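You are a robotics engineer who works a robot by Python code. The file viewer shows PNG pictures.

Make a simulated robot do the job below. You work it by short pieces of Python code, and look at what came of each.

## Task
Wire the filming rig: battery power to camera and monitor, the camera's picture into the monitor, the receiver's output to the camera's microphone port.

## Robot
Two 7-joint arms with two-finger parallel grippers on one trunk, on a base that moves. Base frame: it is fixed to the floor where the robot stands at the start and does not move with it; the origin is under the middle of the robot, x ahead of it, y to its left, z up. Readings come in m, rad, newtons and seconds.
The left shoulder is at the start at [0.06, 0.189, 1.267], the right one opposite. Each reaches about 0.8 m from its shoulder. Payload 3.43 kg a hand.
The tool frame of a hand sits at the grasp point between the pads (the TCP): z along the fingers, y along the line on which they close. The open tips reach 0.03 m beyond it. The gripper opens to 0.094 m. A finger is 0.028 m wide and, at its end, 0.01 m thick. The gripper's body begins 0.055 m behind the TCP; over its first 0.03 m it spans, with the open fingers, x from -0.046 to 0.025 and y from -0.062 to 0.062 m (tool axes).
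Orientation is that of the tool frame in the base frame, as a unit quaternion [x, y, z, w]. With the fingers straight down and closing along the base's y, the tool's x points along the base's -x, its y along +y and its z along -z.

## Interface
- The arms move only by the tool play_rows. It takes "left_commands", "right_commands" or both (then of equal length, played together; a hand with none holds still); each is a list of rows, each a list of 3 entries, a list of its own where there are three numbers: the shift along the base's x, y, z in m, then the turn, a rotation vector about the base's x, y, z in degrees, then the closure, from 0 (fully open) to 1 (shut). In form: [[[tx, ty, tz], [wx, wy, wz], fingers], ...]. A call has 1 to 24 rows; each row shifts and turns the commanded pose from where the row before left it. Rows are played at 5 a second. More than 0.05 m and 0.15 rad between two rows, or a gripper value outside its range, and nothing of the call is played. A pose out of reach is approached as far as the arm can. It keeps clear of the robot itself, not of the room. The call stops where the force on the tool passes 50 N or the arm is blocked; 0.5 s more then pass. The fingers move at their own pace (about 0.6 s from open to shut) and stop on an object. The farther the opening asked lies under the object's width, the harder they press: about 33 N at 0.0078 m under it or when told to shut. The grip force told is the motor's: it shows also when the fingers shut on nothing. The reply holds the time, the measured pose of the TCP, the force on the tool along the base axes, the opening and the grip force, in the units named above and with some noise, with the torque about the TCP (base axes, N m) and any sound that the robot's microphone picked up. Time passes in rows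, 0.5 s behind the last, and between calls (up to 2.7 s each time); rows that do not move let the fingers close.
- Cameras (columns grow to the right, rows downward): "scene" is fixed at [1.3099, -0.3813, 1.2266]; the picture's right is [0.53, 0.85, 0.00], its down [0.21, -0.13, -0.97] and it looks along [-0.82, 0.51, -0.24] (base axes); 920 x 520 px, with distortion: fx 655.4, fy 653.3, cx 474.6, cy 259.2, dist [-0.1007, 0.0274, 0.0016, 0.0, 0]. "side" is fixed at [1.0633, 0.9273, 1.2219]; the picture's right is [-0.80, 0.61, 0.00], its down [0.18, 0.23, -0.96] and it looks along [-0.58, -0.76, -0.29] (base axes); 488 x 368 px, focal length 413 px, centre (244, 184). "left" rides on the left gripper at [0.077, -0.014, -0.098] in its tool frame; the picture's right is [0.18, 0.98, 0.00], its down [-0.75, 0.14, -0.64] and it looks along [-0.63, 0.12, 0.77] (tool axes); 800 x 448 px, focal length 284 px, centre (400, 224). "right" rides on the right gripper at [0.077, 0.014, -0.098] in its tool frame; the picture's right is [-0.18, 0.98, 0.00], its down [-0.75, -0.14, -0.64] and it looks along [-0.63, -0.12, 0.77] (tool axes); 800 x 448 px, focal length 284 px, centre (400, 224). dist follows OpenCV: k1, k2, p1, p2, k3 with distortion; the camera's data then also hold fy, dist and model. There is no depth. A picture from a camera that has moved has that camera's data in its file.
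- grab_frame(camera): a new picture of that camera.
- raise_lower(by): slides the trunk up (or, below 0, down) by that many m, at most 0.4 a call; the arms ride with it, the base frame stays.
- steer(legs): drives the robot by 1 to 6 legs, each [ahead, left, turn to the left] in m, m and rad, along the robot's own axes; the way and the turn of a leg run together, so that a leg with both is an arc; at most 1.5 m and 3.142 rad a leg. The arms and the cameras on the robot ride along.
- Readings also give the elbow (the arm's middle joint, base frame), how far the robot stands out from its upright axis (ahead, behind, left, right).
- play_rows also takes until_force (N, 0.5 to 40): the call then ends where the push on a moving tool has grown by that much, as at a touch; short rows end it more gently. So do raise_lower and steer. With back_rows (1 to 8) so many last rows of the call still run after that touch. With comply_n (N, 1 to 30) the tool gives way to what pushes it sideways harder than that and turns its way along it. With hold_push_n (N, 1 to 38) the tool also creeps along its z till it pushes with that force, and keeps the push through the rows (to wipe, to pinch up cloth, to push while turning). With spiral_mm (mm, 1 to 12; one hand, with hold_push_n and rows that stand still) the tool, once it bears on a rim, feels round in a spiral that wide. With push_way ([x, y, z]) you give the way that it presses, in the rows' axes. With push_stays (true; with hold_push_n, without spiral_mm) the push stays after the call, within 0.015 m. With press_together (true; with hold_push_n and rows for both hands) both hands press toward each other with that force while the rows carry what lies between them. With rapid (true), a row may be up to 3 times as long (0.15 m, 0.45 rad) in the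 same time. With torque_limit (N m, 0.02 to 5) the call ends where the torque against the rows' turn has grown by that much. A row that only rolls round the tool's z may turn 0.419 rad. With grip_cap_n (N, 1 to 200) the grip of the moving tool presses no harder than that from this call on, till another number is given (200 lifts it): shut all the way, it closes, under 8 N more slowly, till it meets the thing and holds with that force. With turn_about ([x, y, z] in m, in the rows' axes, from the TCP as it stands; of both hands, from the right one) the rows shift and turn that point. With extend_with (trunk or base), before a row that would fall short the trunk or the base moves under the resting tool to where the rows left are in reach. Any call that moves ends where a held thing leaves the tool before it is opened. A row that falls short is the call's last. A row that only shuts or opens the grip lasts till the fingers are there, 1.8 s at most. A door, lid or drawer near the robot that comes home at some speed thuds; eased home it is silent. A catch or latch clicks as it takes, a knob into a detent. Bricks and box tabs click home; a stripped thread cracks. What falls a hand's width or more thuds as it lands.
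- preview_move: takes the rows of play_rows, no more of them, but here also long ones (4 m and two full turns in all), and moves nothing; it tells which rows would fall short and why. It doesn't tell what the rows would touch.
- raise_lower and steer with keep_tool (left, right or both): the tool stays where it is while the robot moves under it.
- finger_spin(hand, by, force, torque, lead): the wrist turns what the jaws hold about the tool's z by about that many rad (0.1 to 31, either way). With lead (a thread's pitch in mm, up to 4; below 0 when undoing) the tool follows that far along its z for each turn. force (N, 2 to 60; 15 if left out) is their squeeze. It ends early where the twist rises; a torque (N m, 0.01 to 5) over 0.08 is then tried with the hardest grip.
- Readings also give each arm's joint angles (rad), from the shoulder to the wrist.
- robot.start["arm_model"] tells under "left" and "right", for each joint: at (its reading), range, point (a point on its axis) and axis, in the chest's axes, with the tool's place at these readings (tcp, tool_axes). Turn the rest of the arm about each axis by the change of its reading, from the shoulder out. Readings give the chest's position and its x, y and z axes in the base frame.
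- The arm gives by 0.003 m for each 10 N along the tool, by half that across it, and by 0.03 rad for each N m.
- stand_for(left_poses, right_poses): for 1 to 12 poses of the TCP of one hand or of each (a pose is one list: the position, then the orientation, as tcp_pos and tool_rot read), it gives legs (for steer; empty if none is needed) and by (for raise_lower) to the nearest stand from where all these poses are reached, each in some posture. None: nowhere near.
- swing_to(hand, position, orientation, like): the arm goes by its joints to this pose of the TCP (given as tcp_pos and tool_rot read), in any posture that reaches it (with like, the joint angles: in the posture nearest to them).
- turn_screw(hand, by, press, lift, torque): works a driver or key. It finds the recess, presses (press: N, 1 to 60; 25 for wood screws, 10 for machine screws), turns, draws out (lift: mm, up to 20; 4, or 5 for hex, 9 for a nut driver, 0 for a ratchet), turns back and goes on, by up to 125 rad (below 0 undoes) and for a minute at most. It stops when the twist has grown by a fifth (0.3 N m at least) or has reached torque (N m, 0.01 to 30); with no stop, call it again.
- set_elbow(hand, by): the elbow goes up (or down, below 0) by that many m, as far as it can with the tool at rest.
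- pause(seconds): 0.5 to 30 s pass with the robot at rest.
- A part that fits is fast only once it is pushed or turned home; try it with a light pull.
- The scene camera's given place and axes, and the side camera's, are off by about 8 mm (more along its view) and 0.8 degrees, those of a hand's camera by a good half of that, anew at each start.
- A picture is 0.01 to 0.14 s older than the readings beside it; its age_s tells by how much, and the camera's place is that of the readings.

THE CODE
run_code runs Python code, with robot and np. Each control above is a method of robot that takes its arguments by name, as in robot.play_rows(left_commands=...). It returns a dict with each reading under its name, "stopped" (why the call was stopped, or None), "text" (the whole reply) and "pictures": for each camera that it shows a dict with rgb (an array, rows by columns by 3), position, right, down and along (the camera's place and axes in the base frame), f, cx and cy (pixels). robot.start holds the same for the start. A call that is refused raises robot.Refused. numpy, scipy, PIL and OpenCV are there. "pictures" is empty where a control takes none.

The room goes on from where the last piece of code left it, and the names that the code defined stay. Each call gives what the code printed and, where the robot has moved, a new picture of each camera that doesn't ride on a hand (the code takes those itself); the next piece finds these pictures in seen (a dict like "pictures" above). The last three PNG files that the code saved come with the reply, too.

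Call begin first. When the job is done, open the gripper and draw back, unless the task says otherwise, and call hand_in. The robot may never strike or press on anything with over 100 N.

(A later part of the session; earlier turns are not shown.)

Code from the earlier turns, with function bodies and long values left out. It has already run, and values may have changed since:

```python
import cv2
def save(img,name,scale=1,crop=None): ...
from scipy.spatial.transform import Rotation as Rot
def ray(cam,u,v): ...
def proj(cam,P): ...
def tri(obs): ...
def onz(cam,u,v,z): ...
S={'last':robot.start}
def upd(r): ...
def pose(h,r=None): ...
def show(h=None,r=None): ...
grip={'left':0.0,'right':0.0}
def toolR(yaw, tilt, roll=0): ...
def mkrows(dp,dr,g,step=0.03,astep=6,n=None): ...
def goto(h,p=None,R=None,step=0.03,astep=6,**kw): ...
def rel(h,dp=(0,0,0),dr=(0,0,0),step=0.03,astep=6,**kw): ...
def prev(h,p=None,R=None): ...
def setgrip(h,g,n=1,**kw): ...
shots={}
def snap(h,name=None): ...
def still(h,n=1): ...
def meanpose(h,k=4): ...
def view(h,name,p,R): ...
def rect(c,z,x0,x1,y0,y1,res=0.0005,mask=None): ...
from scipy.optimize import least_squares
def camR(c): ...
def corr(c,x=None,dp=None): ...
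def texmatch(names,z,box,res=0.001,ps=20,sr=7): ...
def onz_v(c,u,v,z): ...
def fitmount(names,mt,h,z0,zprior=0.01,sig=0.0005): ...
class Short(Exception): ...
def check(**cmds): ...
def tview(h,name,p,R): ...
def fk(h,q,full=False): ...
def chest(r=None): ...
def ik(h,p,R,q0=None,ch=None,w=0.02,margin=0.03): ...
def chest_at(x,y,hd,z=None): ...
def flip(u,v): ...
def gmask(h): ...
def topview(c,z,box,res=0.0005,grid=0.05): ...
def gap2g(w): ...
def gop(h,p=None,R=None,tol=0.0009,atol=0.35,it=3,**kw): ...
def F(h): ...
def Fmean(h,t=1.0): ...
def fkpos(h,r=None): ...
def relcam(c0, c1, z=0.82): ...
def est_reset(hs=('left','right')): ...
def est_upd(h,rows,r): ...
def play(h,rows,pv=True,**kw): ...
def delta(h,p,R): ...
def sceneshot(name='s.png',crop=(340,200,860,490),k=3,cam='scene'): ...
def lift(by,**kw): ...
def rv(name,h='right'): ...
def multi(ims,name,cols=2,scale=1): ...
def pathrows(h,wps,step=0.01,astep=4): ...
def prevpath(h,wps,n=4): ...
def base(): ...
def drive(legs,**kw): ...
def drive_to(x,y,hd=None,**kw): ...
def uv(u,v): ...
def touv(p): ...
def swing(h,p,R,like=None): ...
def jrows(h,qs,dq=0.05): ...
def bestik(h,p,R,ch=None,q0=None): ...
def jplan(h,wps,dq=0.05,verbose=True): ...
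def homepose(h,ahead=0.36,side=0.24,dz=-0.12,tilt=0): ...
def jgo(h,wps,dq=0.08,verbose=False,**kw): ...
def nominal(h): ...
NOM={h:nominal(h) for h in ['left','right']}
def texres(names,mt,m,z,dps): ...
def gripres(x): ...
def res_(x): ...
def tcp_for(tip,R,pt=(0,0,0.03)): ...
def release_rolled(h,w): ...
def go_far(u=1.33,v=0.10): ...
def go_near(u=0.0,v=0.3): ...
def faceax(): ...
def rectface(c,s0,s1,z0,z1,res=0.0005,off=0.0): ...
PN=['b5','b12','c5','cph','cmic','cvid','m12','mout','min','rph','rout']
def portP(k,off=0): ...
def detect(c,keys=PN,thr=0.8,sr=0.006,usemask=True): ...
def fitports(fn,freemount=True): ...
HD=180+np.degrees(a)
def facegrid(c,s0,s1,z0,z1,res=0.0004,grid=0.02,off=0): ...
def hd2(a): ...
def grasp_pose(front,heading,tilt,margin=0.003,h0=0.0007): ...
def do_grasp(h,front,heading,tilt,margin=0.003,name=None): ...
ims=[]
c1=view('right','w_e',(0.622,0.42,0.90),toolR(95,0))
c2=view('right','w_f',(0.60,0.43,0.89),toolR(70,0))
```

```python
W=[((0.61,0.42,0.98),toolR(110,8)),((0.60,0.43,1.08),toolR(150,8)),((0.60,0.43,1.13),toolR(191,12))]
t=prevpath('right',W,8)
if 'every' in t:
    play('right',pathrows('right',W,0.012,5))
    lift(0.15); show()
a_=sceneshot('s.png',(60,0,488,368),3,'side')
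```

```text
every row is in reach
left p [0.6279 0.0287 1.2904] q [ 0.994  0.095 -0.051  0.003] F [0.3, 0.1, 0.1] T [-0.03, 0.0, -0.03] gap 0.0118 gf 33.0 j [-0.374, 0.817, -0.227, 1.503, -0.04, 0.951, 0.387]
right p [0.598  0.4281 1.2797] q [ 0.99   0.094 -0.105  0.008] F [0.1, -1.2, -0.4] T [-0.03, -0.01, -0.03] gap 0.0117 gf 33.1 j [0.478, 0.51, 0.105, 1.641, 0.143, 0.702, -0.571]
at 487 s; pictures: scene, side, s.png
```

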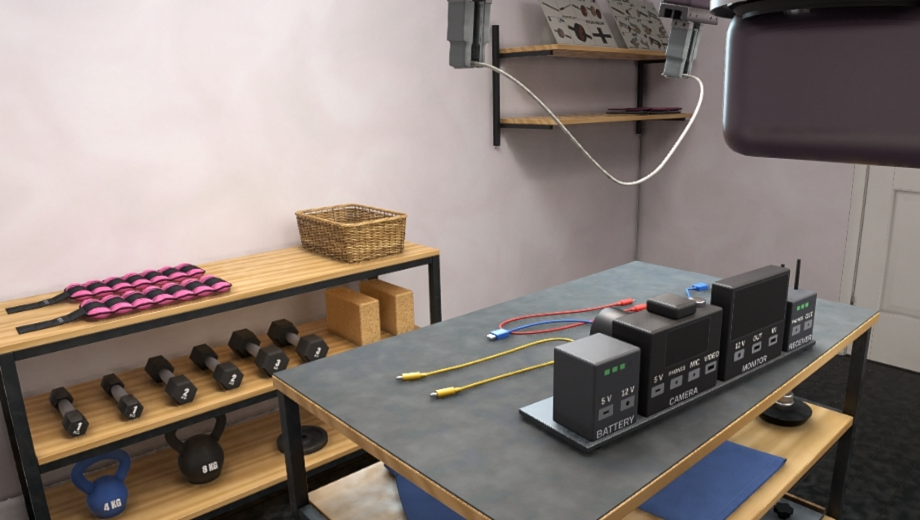

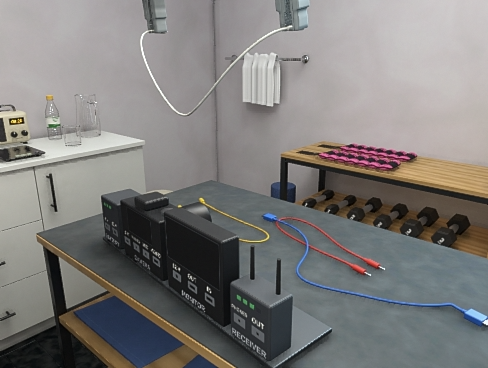

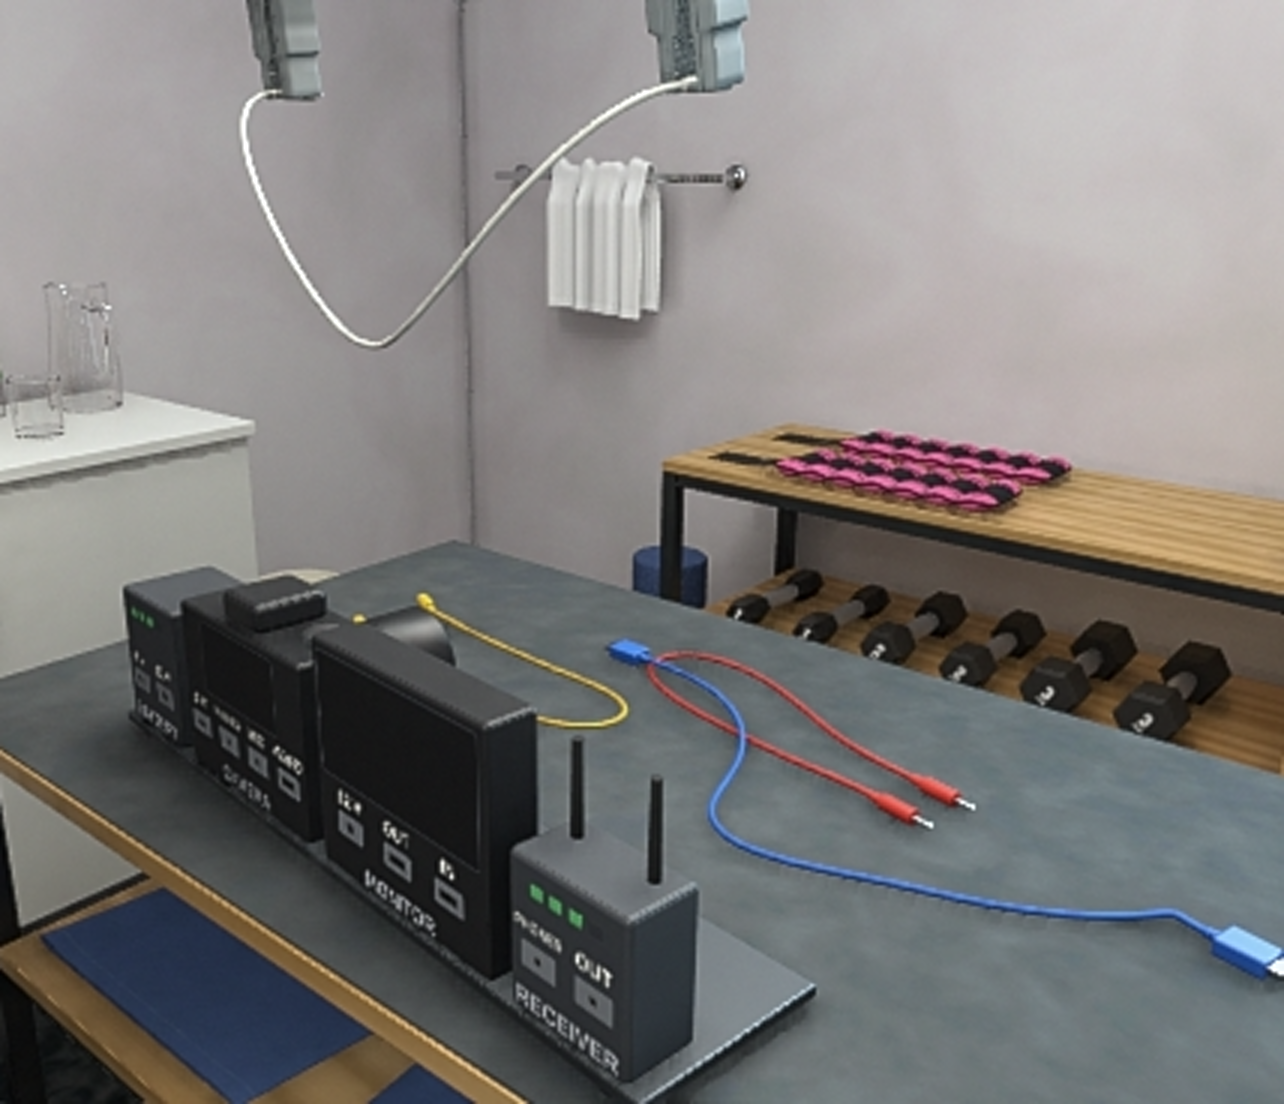

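```python
drive_to(1.52,0.33,HD-360)
lift(-0.14)
def rp(ahead,left,z):
    b=base(); return Rot.from_euler('z',b[2]).apply([ahead,left,0])+[b[0],b[1],z]
def other(h): return 'left' if h=='right' else 'right'
def look_at_plug(h,tilt,dist=0.17,yaw=60,ltilt=40,up=0.02,fwd=0.0,first=True):
    o=other(h); s=1 if h=='left' else -1; hd=np.degrees(base()[2])
    R=toolR(hd,tilt); p=rp(0.47,s*0.10,1.10)
    if first: jgo(h,[(p,R)],dq=0.06)
    tgt=p+R.apply([0,0,0.027])
    cam=tgt+hd2(hd-s*90)*dist+hd2(hd)*fwd+[0,0,up]
    Ro=toolR(hd+s*yaw,ltilt); po=cam-Ro.apply(NOM[o]['position'])
    jgo(o,[(po,Ro)],dq=0.06,verbose=True); upd(robot.pause(seconds=1)); return snap(o)
c=look_at_plug('left',6); shots['ml1']=c; show()
save(c['rgb'][::-1,::-1].copy(),'a.png',2)
```

```text
base [ 1.5236  0.3279 -3.078 ] stands [0.574, 0.251, 0.272, 0.442]
q [-0.25  0.22  1.35  0.64  0.93  0.61 -1.5 ] 0.0 0.0
22 rows; min [0.9339 0.2642 1.0671] max [1.0012 0.6698 1.1384]
left p [1.0598 0.1973 1.0995] q [ 0.998  0.034 -0.054  0.002] F [-0.2, -0.1, 0.2] T [-0.02, -0.03, 0.0] gap 0.0118 gf 32.8 j [-0.218, 0.592, -0.08, 1.948, -0.045, 0.574, 0.265]
right p [0.9813 0.2633 1.0672] q [ 0.799  0.495 -0.289  0.181] F [-0.1, -0.1, -0.8] T [-0.01, 0.0, -0.03] gap 0.0117 gf 33.3 j [-0.248, 0.555, 0.518, 1.422, 1.349, 0.492, -1.988]
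at 503 s; pictures: scene, side, a.png
```

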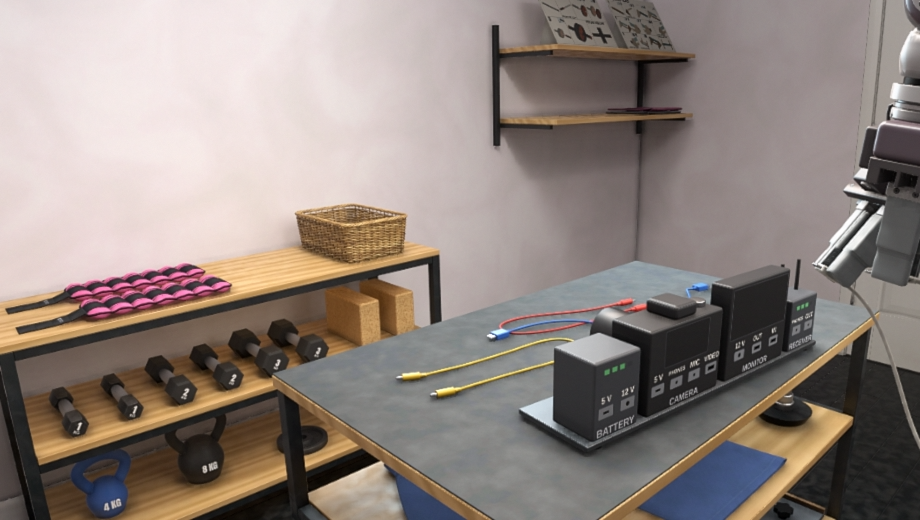

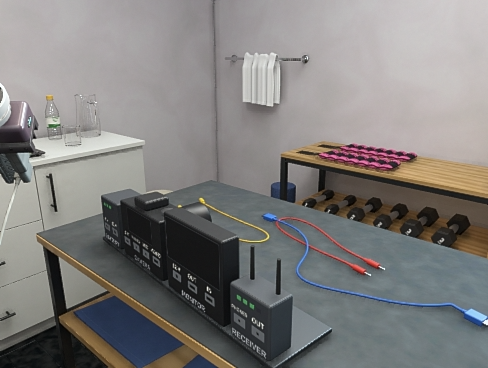

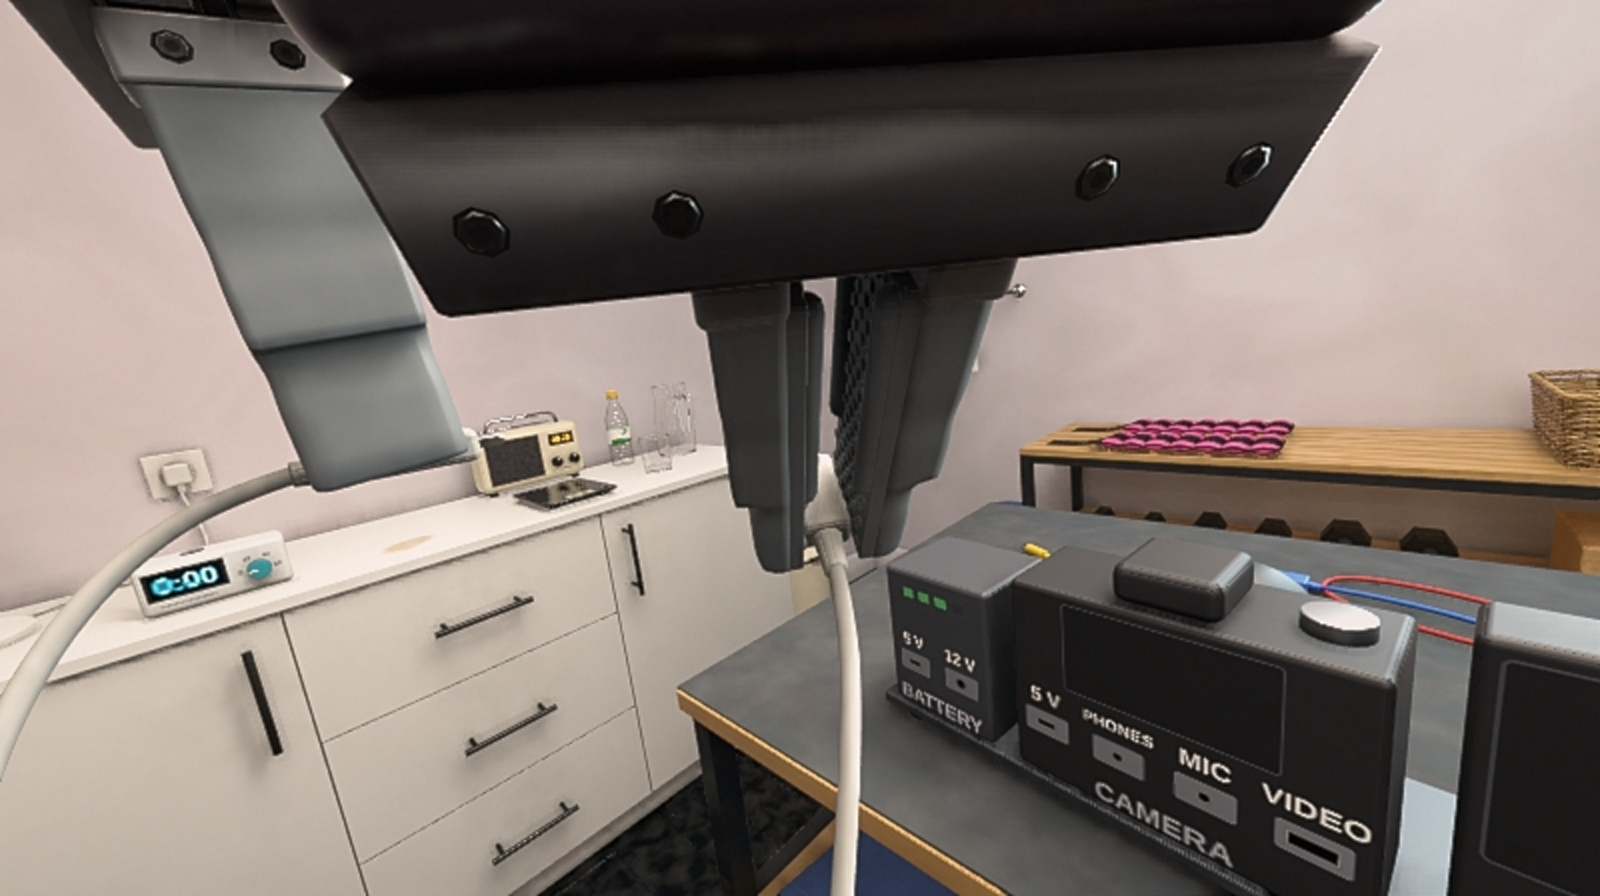

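```python
def toolview(c,h,y=0.0,box=(-0.035,0.035,0.01,0.045),res=0.00005,grid=0.005):
    p,R=pose(h,c['state']); cc=corr(c)
    X,Z=np.meshgrid(np.arange(box[0],box[1],res),np.arange(box[2],box[3],res))
    P=R.apply(np.stack([X.ravel(),np.full(X.size,y),Z.ravel()],1))+p-cc['position']
    w=P@cc['along']; u=((P@cc['right'])/w*cc['f']+cc['cx']-0.5).reshape(X.shape); v=((P@cc['down'])/w*cc['f']+cc['cy']-0.5).reshape(X.shape)
    im=cv2.remap(c['rgb'],u.astype('f4'),v.astype('f4'),cv2.INTER_CUBIC); ov=im.copy(); H,W=im.shape[:2]
    for z_ in np.arange(np.ceil(box[2]/grid)*grid,box[3],grid):
        v_=int(round((z_-box[2])/res)); cv2.line(ov,(0,v_),(W,v_),(0,255,0),1); cv2.putText(im,'%.0f'%(z_*1000),(2,v_-2),0,0.5,(0,255,0),1)
    for x_ in np.arange(np.ceil(box[0]/grid)*grid,box[1],grid):
        u_=int(round((x_-box[0])/res)); cv2.line(ov,(u_,0),(u_,H),(0,255,0),1); cv2.putText(im,'%.0f'%(x_*1000),(u_+2,14),0,0.5,(0,255,0),1)
    print('camera in tool frame',R.inv().apply(cc['position']-p))
    return cv2.addWeighted(im,0.75,ov,0.25,0)
save(toolview(c,'left'),'a.png')
c=look_at_plug('left',6,dist=0.16,yaw=60,ltilt=25,up=0.06,fwd=0.03,first=False); shots['ml2']=c; show()
save(toolview(c,'left'),'b.png'); save(c['rgb'][::-1,::-1].copy(),'c.png',1.5)
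```

```text
camera in tool frame [ 0.002  -0.1631  0.0114]
q [-0.3   0.66  0.45  1.14  0.51  0.63 -1.13] 0.0 0.0
15 rows; min [0.9549 0.2543 1.0684] max [0.9798 0.2626 1.0769]
left p [1.0598 0.1972 1.0995] q [ 0.998  0.034 -0.054  0.002] F [-0.4, 1.2, -0.2] T [0.03, -0.02, 0.02] gap 0.0118 gf 32.6 j [-0.218, 0.592, -0.08, 1.95, -0.045, 0.574, 0.265]
right p [0.957  0.2605 1.0775] q [ 0.828  0.517 -0.183  0.113] F [0.0, -0.5, -1.6] T [0.04, 0.03, -0.01] gap 0.0117 gf 32.8 j [-0.305, 0.77, 0.178, 1.349, 0.545, 0.579, -1.169]
camera in tool frame [-0.032  -0.1546 -0.0255]
at 508 s; pictures: scene, side, a.png, b.png, c.png
```

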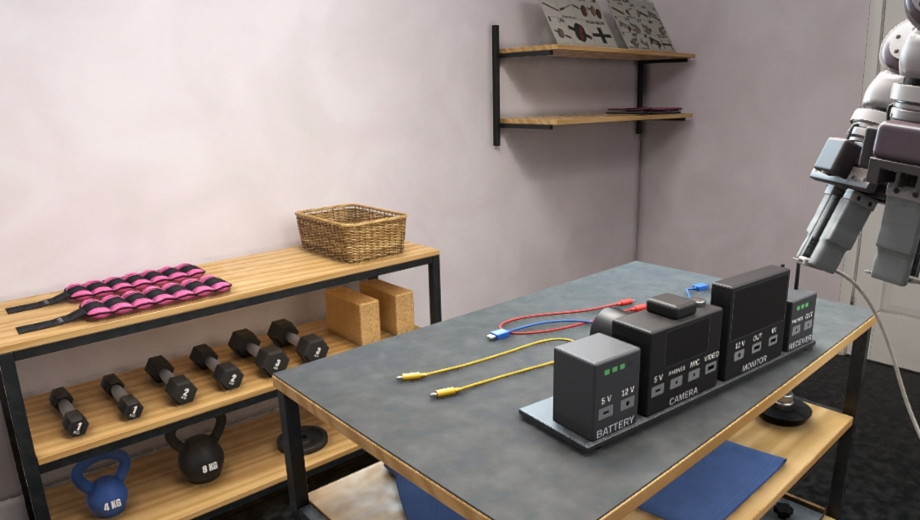

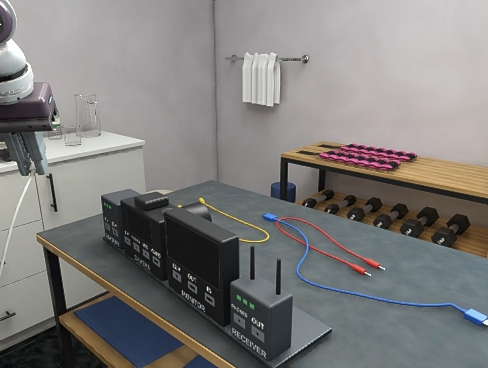

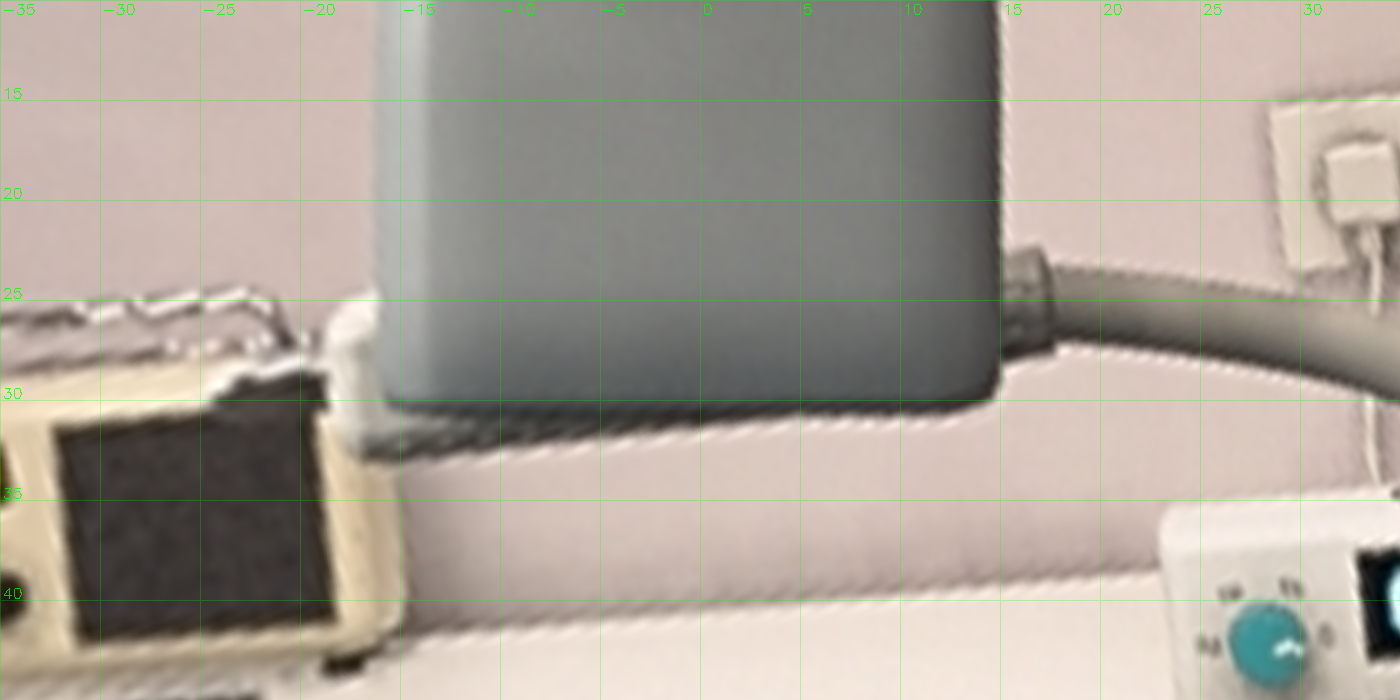

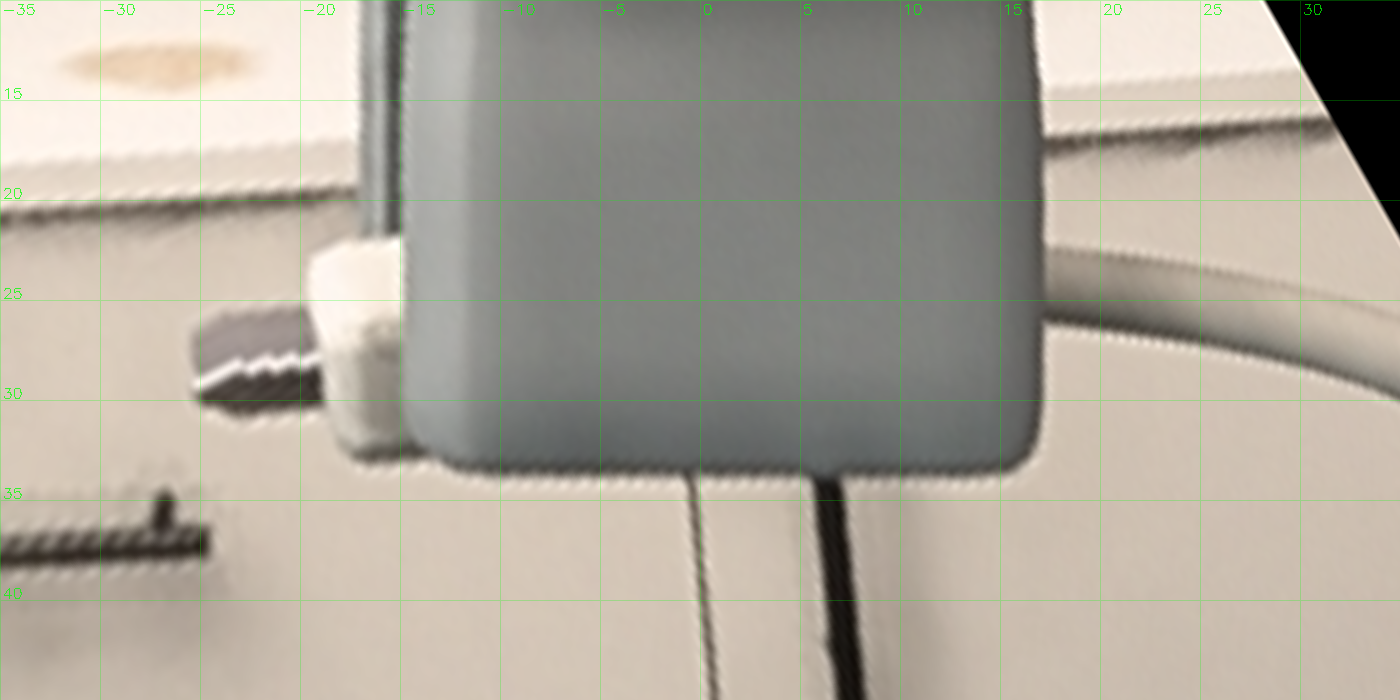

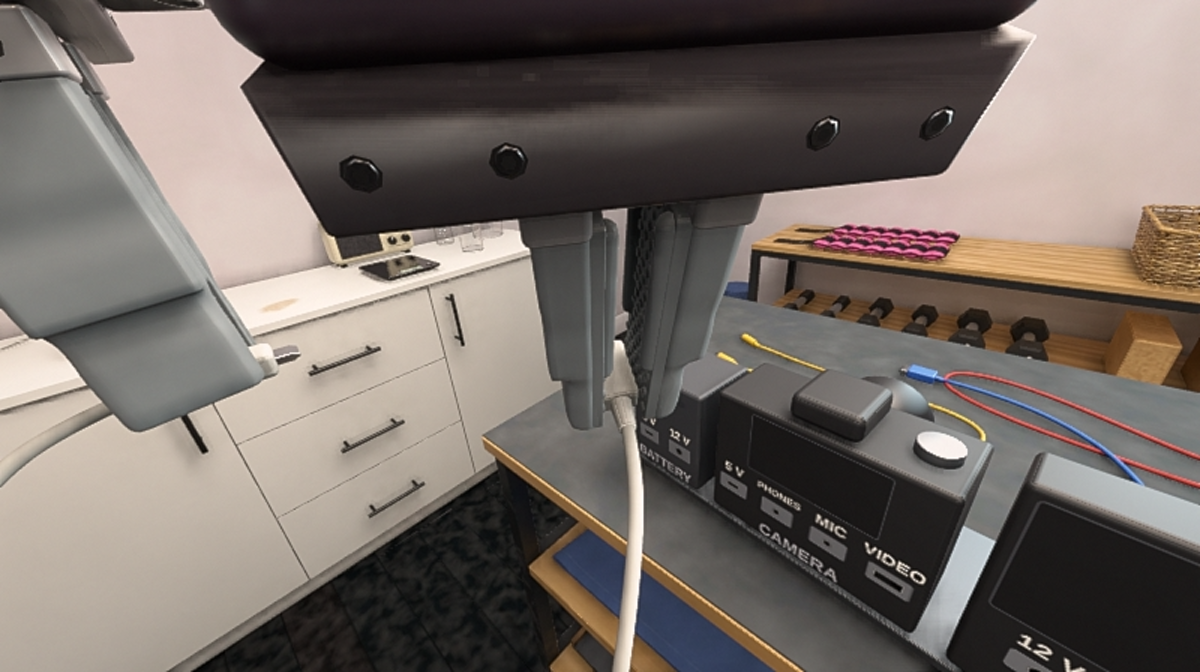

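```python
PLUG={'left':dict(tip=np.array([-0.0244,0,0.0300]),tilt=6.1,L=0.0065),'right':dict(tip=np.array([-0.0244,0,0.0315]),tilt=8.0,L=0.0065)}
def ins_pose(h,port,gap,ds=0,dz=0):
    R=toolR(HD,PLUG[h]['tilt']); n,t=faceax()
    return portP(port,gap)+t*ds+[0,0,dz]-R.apply(PLUG[h]['tip']),R
def pnp(c,keys=PN,thr=0.88,verbose=True):
    D=detect(c,keys,thr)
    if len(D)<2: print('few ports',D.keys()); return None
    P=np.array([portP(k) for k in D]); U=np.array([v[0] for v in D.values()])
    f=lambda d: np.r_[((proj(corr(c,None,d),P)-U)/0.12).ravel(),d[:3]/0.0012,d[3:]/0.003]
    s=least_squares(f,np.zeros(6),x_scale=1e-3,loss='soft_l1',f_scale=2)
    if verbose: print('ports',list(D),'res px',np.round(np.abs(s.fun[:-6]).max()*0.12,2),'d',np.round(s.x*1000,1))
    return s.x
def tip_rel(h,port,c=None,keys=PN,verbose=True):
    c=c or snap(h); d=pnp(c,keys,verbose=verbose); n,t=faceax()
    Rn=camR(NOM[h]); U,_,Vt=np.linalg.svd(Rn); Rn=U@Vt
    def f(d):
        cc=corr(c,None,d); cn=corr(NOM[h])
        Rt=camR(cc)@camR(cn).T; tip=cc['position']+Rt@(PLUG[h]['tip']-cn['position']); e=tip-portP(port)
        ang=(Rot.from_matrix(Rt)*toolR(HD,PLUG[h]['tilt']).inv()).as_rotvec(degrees=True)
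        return np.array([e@n,e@t,e[2]]),np.array([ang@n,ang@t,ang[2]])
    e0,a0=f(np.zeros(6)); 
    if d is None: e,a=e0,a0
    else: e,a=f(d)
    if verbose: print('tip (gap,side,up) mm: by reading',np.round(e0*1000,1),'by picture',np.round(e*1000,2),'angles',np.round(a,2))
    return e,a,c
jgo('right',[(rp(0.45,-0.17,1.10),toolR(HD,8))],dq=0.06,verbose=True)
drive_to(1.38,0.32,HD-360)
p,R=ins_pose('left','b5',0.012); print(bestik('left',p,R))
jgo('right',[((0.94,0.42,1.02),toolR(HD,8))],dq=0.06,verbose=True)
jgo('left',[(ins_pose('left','b5',0.08,dz=0.05)[0],R),(ins_pose('left','b5',0.04)[0],R)],dq=0.04,verbose=True)
goto('left',p,R,step=0.006,until_force=4); show()
e,a,c=tip_rel('left','b5'); save(c['rgb'][::-1,::-1].copy(),'a.png',2)
a_=sceneshot(crop=(520,300,760,480),k=5)
```

```text
q [-0.05  0.37  0.21  1.94 -0.01  0.49  0.05] 0.0 0.0
21 rows; min [0.9587 0.2729 1.0778] max [1.062  0.4693 1.099 ]
base [ 1.3778  0.3203 -3.068 ] stands [0.508, 0.243, 0.267, 0.259]
(array([-0.0262,  1.237 , -0.0595,  1.4836, -0.0075,  0.3737,  0.034 ]), np.float64(2.840756176061584e-07), np.float64(8.8981508827373e-06))
q [-0.16  0.46  0.39  1.91 -0.09  0.24  0.25] 0.0 0.0
5 rows; min [0.9211 0.422  1.0194] max [0.9397 0.4497 1.0832]
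q [-0.03  0.95  0.01  1.86 -0.01  0.21  0.04] 0.0 0.0
q [-0.02  1.16 -0.01  1.61 -0.01  0.27  0.03] 0.0 0.0
17 rows; min [0.8733 0.1045 0.8935] max [0.9152 0.176  1.0851]
left p [0.8444 0.1041 0.893 ] q [ 0.998  0.036 -0.053  0.001] F [0.5, -0.8, -0.2] T [-0.01, -0.04, -0.04] gap 0.0118 gf 32.6 j [-0.024, 1.201, 0.01, 1.447, -0.005, 0.377, 0.03]
right p [0.9394 0.4197 1.0191] q [ 0.997  0.039 -0.068  0.002] F [0.1, -0.9, 0.2] T [-0.01, 0.01, -0.01] gap 0.0117 gf 33.0 j [-0.169, 0.463, 0.38, 1.916, -0.101, 0.246, 0.262]
ports ['c5', 'cph', 'cmic'] res px 0.02 d [ 0.1 -1.5  1.   0.8  0.8  1. ]
tip (gap,side,up) mm: by reading [10.9  2.8 -1. ] by picture [10.78  1.26  0.04] angles [ 0.02 -0.07 -0.07]
at 524 s; pictures: scene, side, a.png, s.png
```

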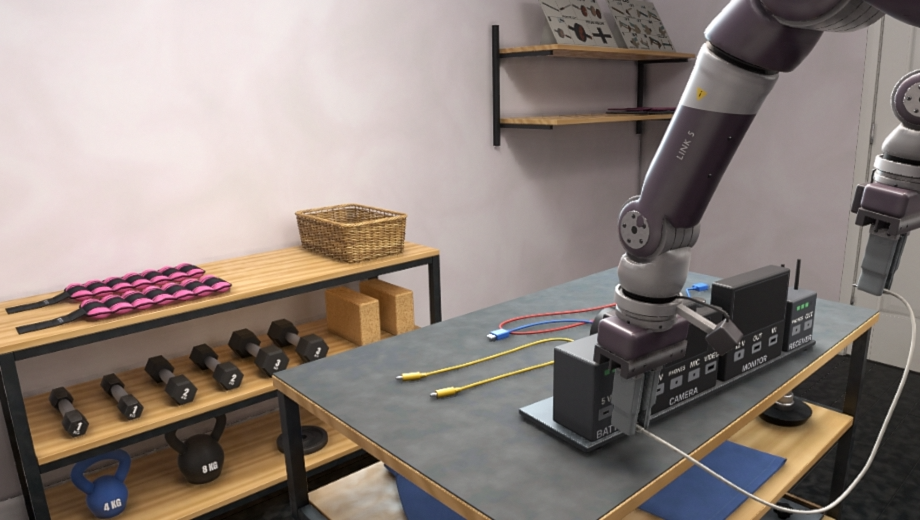

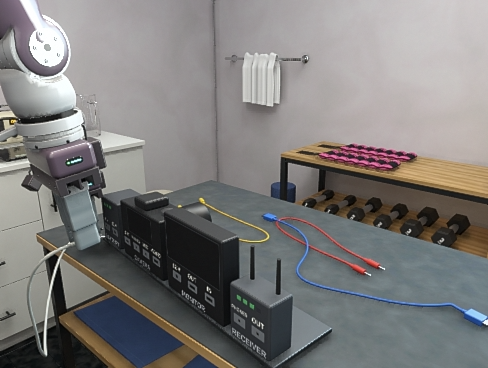

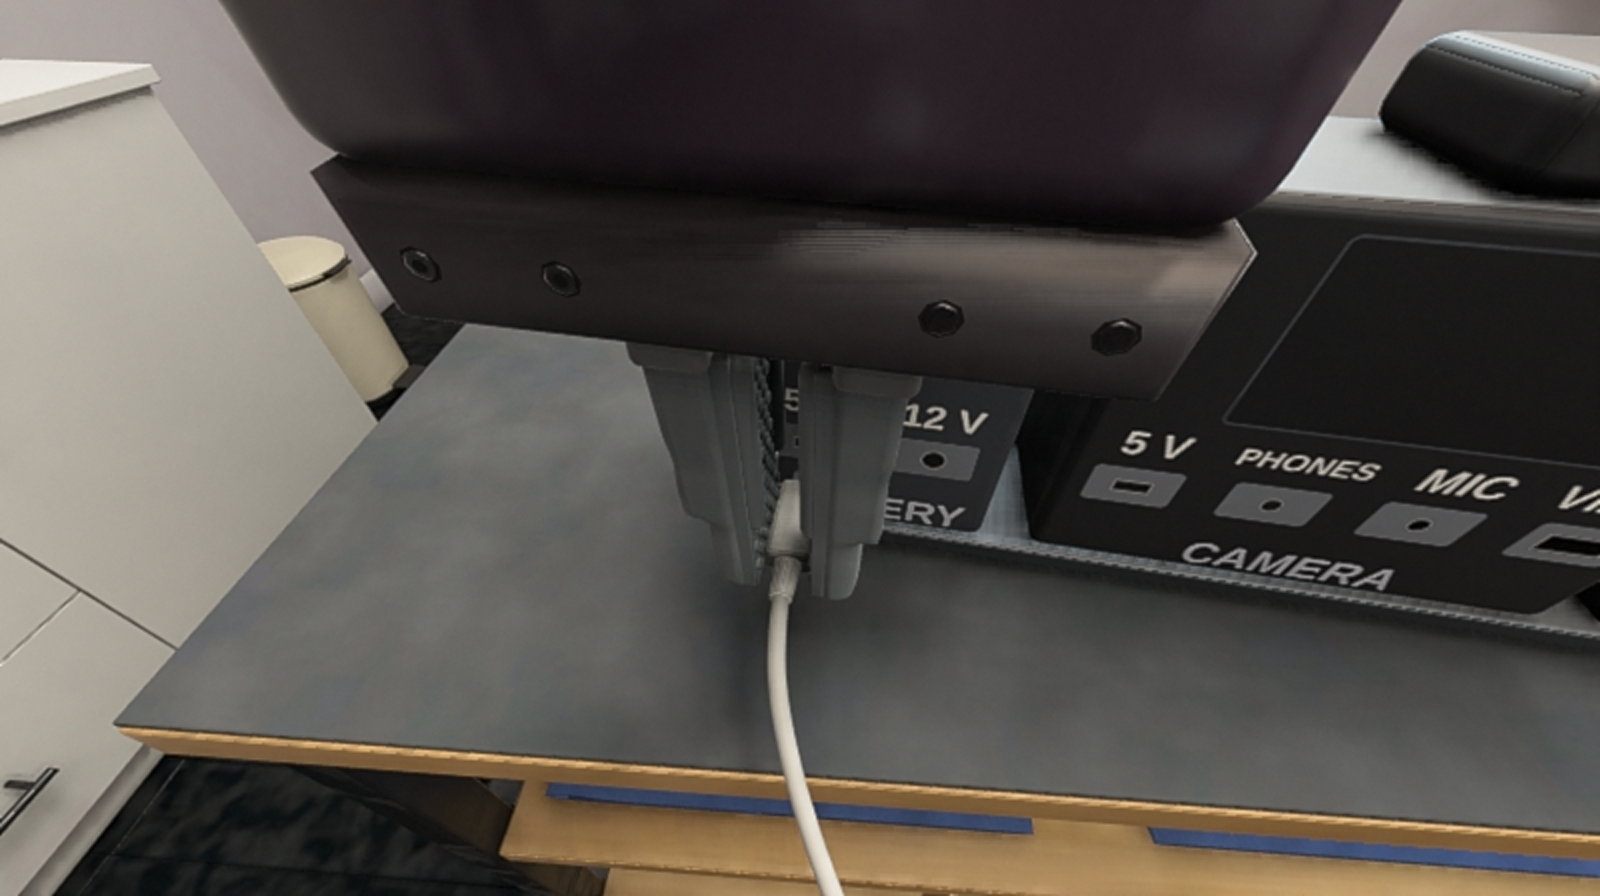

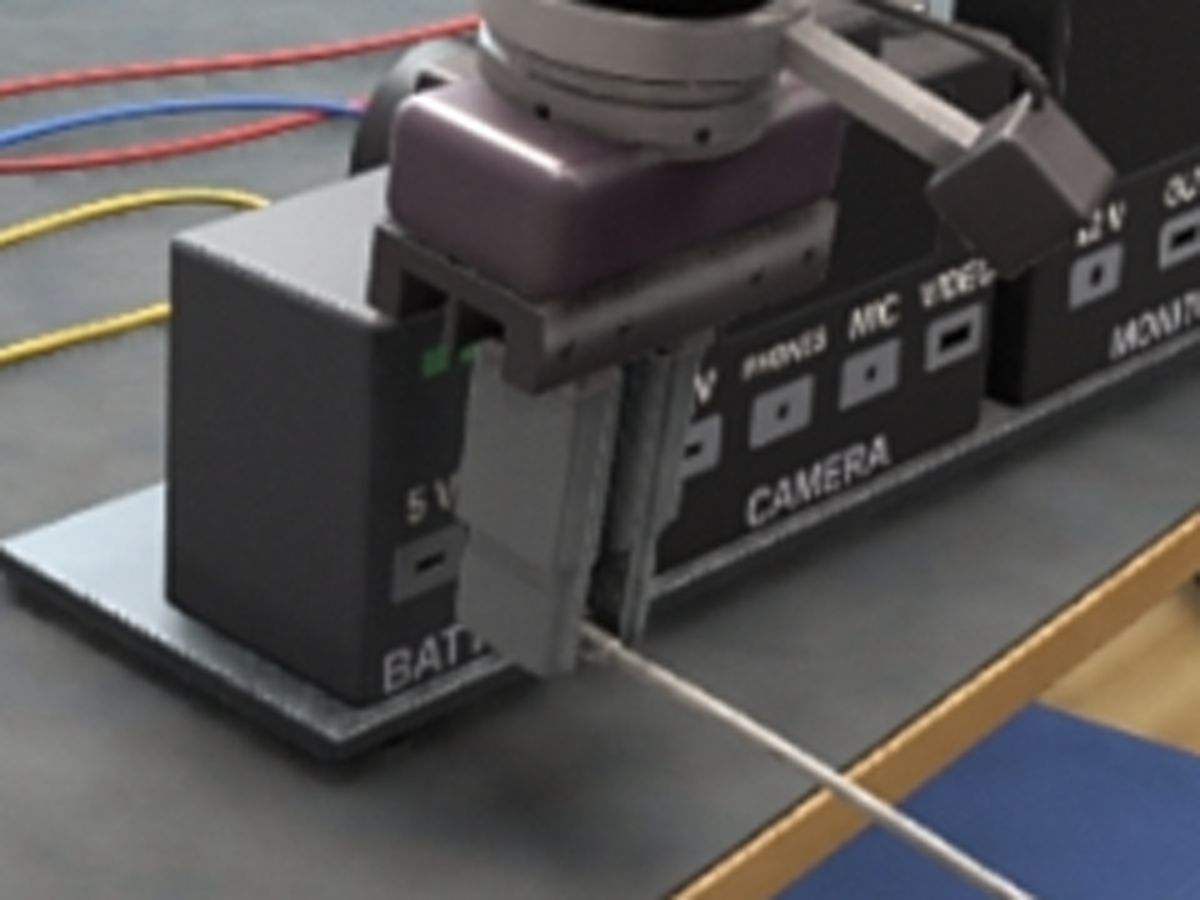

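```python
def servo(h,port,gap,ds=0,dz=0,tol=0.00035,it=6,keys=PN):
    n,t=faceax()
    for i in range(it):
        e,a,c=tip_rel(h,port,keys=keys,verbose=False); err=np.array([gap,ds,dz])-e
        print('  tip',np.round(e*1000,2),np.round(a,2))
        if np.abs(err[1:]).max()<tol and abs(err[0])<0.0009: break
        r=rel(h,(n*err[0]+t*err[1]+[0,0,err[2]])*(1 if i<2 else 0.7),step=0.003,until_force=4)
        if r['stopped']: break
    return e
def push(h,d,f,step=0.0006):
    n,t=faceax(); r=rel(h,-n*d,step=step,until_force=f)
    extra=[l_ for l_ in r['text'].split('\n') if ':' not in l_ or 'sound' in l_ or 'click' in l_ or 'mic' in l_]
    print(extra); return r
def Fn(h):
    n,t=faceax(); f=F(h); return np.round([f@n,f@t,f[2]],1)
servo('left','b5',0.002)
r=push('left',0.0075,5); print(Fn('left')); e,a,c=tip_rel('left','b5')
save(c['rgb'][::-1,::-1].copy(),'a.png',5,(300,160,520,320))
```

```text
tip [10.78  1.26  0.04] [ 0.02 -0.07 -0.07]
  tip [ 3.13 -0.22  0.72] [-0.05 -0.12  0.01]
  tip [ 1.9  -0.29  0.28] [ 0.01 -0.03 -0.04]
STOPPED: stopped in row 3 (left hand): the force on the tool changed by as much as was asked; the commanded pose now lies on the row's line, as far along as the tool got
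[]
[ 6.5 -0.1 10.1]
ports ['c5', 'cph', 'cmic'] res px 0.03 d [-0.6 -0.7  0.5  0.1  0.8  1.4]
tip (gap,side,up) mm: by reading [ 1.7  1.2 -0.1] by picture [0.94 0.45 0.48] angles [ 0.06  0.05 -0.11]
at 527 s; pictures: scene, side, a.png
```

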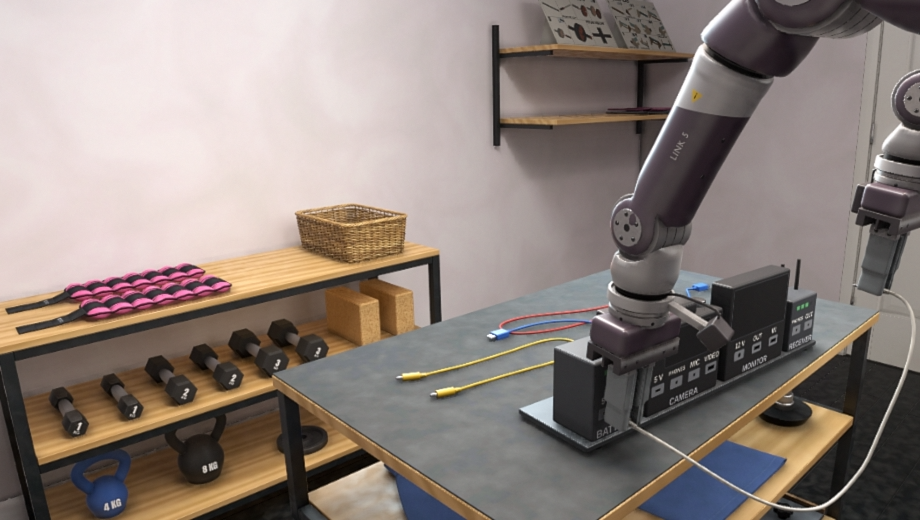

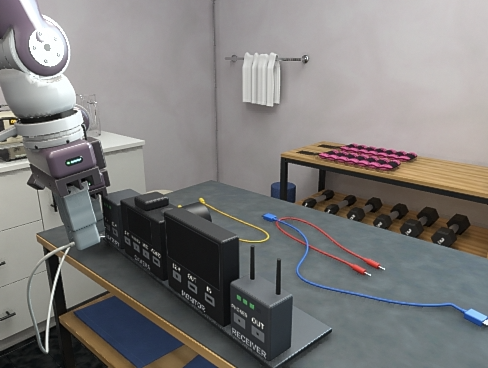

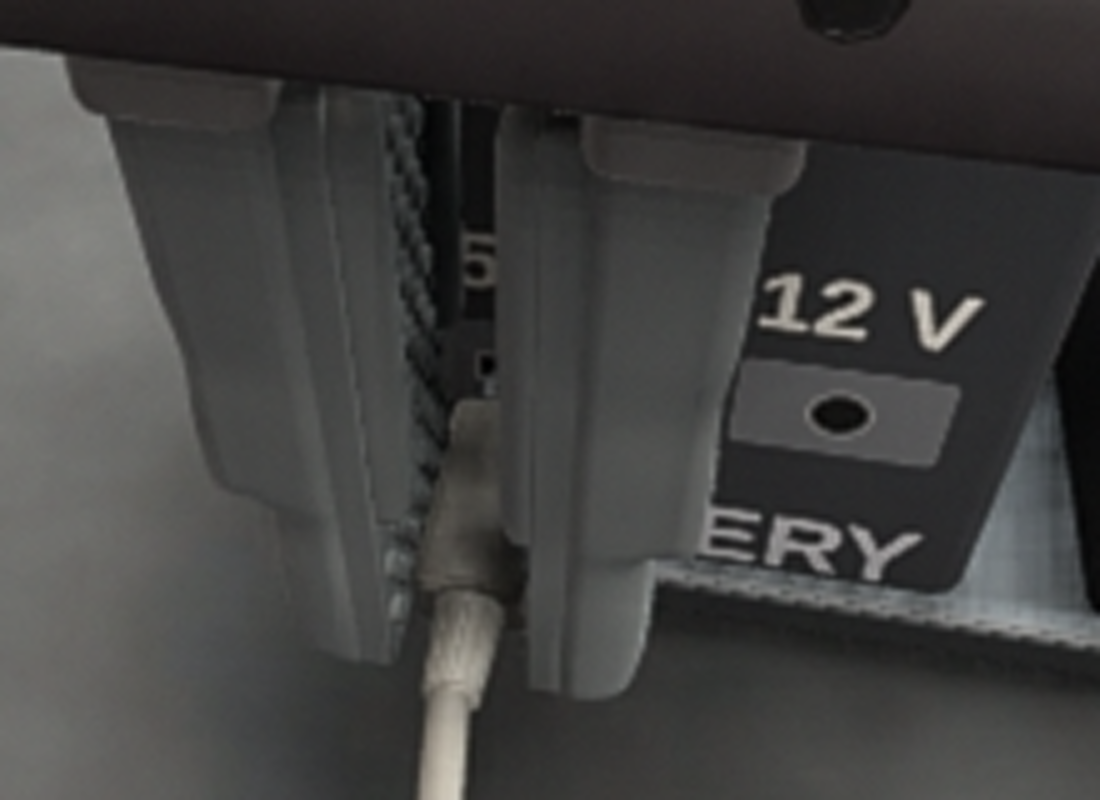

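```python
def FT(h,t_=1.0):
    upd(robot.pause(seconds=t_)); n,t=faceax(); T=np.array(S['last'][h+'_ft_torque']); print('F n,t,z',Fn(h),'T n,t,z',np.round([T@n,T@t,T[2]],3))
print(r['text'][-900:])
FT('left'); FT('left')
e,a,c=tip_rel('left','b5')
a_=sceneshot(crop=(540,300,700,460),k=6)
a_=sceneshot('b.png',(40,130,160,260),7,'side')
```

```text
nt angles: [-0.023, 1.227, -0.003, 1.398, -0.003, 0.414, 0.026]
left_elbow: [1.0215, 0.1098, 1.3153]
right_tcp_pos: [0.9395, 0.4197, 1.0191]
right_tool_rot: [0.997, 0.039, -0.068, 0.002]
right_force: [-0.1, -0.1, -0.4]
right_ft_torque: [0.03, -0.03, 0.03]
right_finger_gap: 0.0117
right_grip_force: 33.4
right_joint angles: [-0.169, 0.463, 0.38, 1.916, -0.101, 0.248, 0.262]
right_elbow: [1.1, 0.452, 1.4614]
left joints allow a turn about the tool's z of: [2.967, -2.967]
trunk travel left (down, up): [-0.812, 0.178]
robot x, y, heading: [1.3779, 0.3203, -3.068]
stands out: [0.598, 0.243, 0.256, 0.264]
chest position: [1.3755, 0.3209, 1.2394]
chest axes: [[-0.9973, -0.073, -0.0021], [0.073, -0.9973, -0.0001], [-0.0021, -0.0003, 1.0]]
stopped in row 3 (left hand): the force on the tool changed by as much as was asked; the commanded pose now lies on the row's line, as far along as the tool got
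F n,t,z [-0.1  0.3  0.3] T n,t,z [-0.02   0.001 -0.03 ]
F n,t,z [-0.6  0.6 -2.7] T n,t,z [-0.   -0.14  0.03]
ports ['c5', 'cph', 'cmic'] res px 0.04 d [-0.6 -0.7  1.1  0.4  1.3  1.1]
tip (gap,side,up) mm: by reading [ 1.9  1.2 -0.6] by picture [1.13 0.51 0.62] angles [ 0.08 -0.01 -0.13]
at 529 s; pictures: scene, side, s.png, b.png
```

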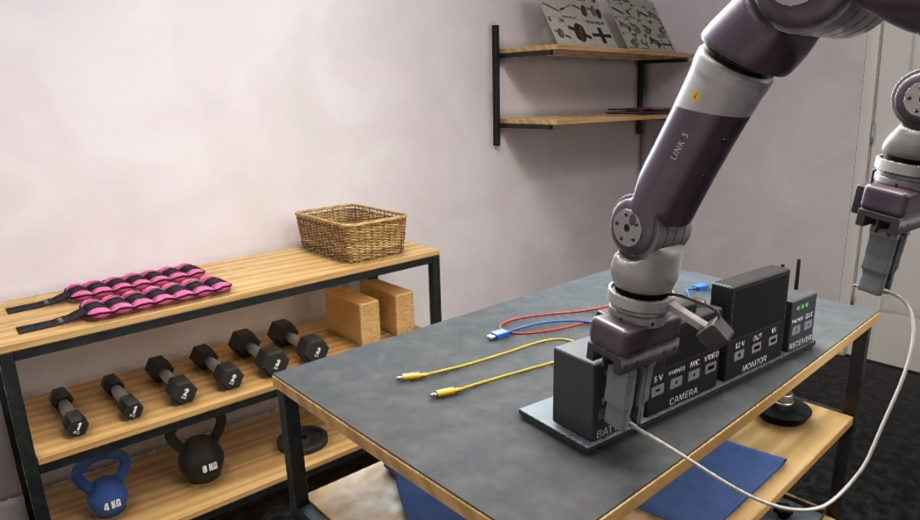

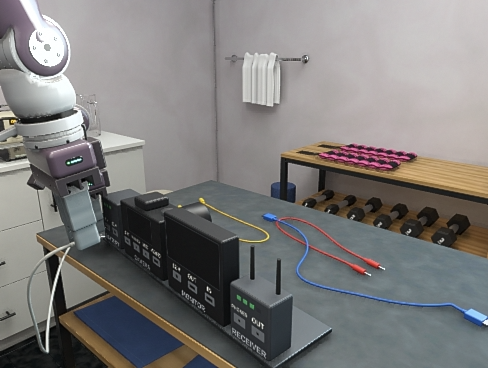

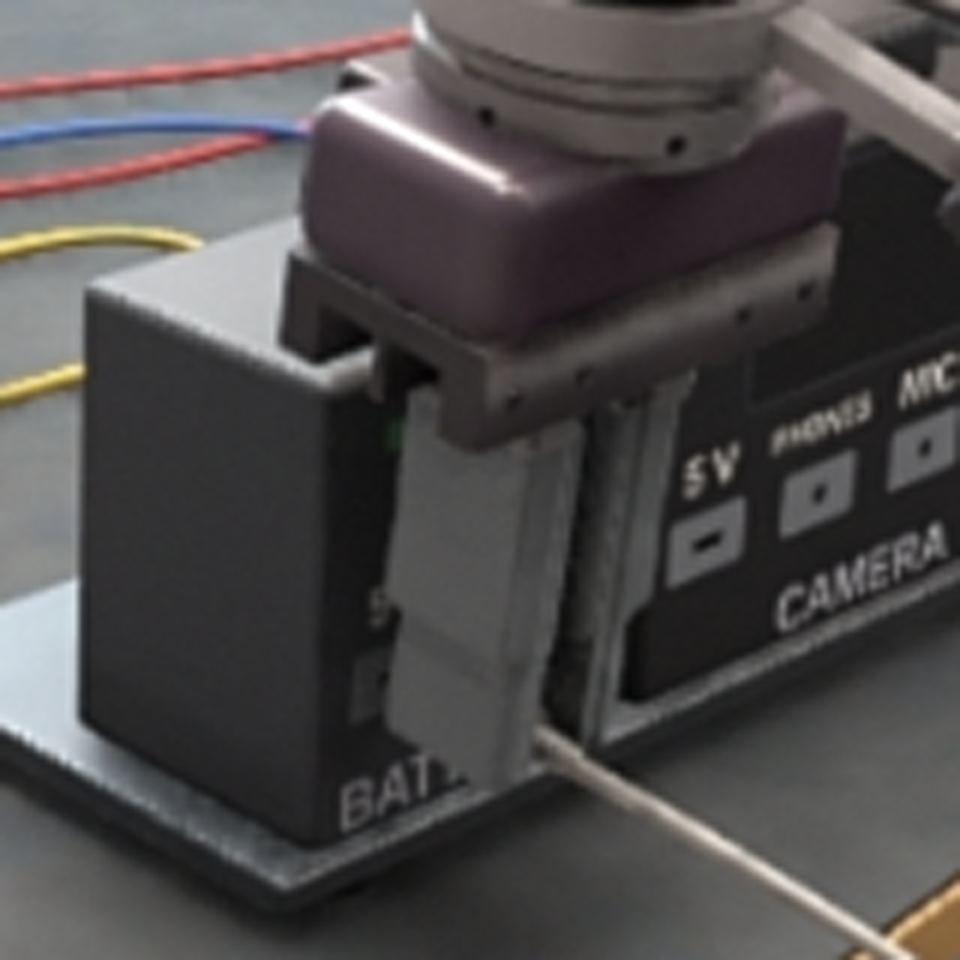

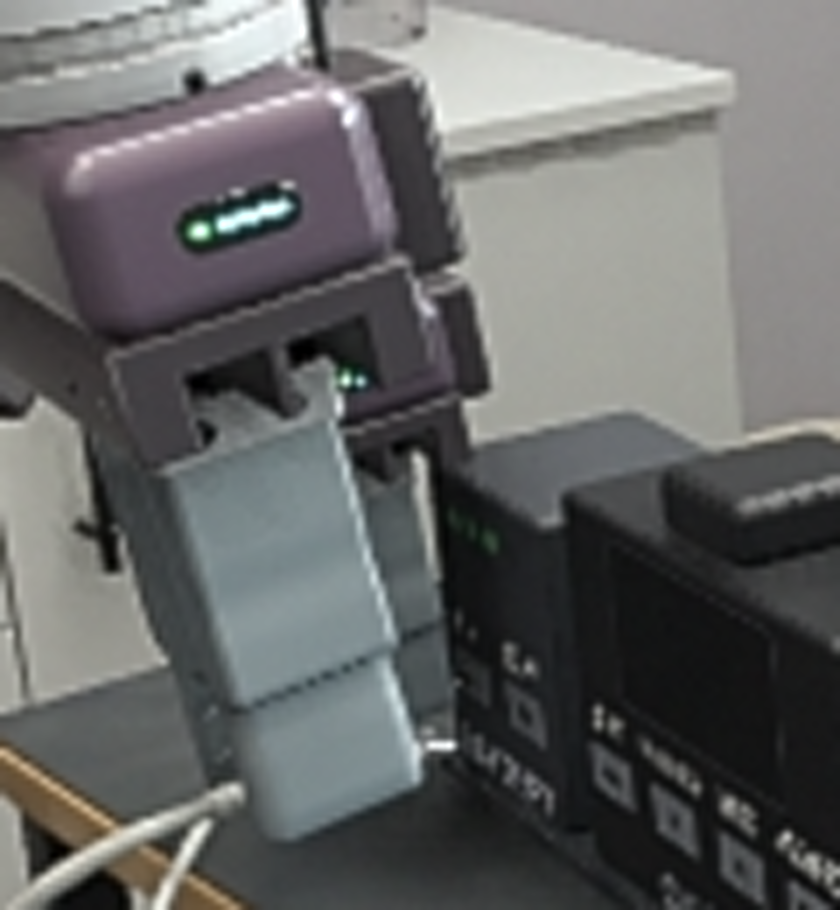

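```python
def extra(r):
    L=r['text'].split('\n'); i=[k for k,l_ in enumerate(L) if l_.startswith('chest axes')][0]
    return [l_ for l_ in L if 'sound' in l_ or 'heard' in l_ or 'click' in l_]+L[i+1:]
def feel(h,f=12,mm=2,n_=10):
    n,t=faceax()
    kw=dict(hold_push_n=f,push_way=list(map(float,-n)))
    if mm: kw['spiral_mm']=mm
    r=play(h,[[[0,0,0],[0,0,0],grip[h]]]*n_,**kw); print(extra(r),Fn(h),r[h+'_finger_gap']); return r
r=feel('left',12,2)
e,a,c=tip_rel('left','b5'); FT('left')
save(c['rgb'][::-1,::-1].copy(),'a.png',5,(300,160,520,320))
```

```text
STOPPED: stopped in row 10 (left hand): it sank and bears again, or is held from two sides; the commanded pose is now the measured one
['heard: snap', 'heard: snap', 'stopped in row 10 (left hand): it sank and bears again, or is held from two sides; the commanded pose is now the measured one'] [ 0.2 -1.4  0.3] 0.0118
ports ['c5', 'cph'] res px 0.01 d [-0.2  0.2  0.6  1.   0.6  0.4]
tip (gap,side,up) mm: by reading [-6.1 -0.2  0.3] by picture [-6.35  0.02  0.92] angles [ 1.22 -1.94  0.41]
F n,t,z [-3.3  0.2  0.1] T n,t,z [-0.004  0.081  0.   ]
at 540 s; pictures: scene, side, a.png
```

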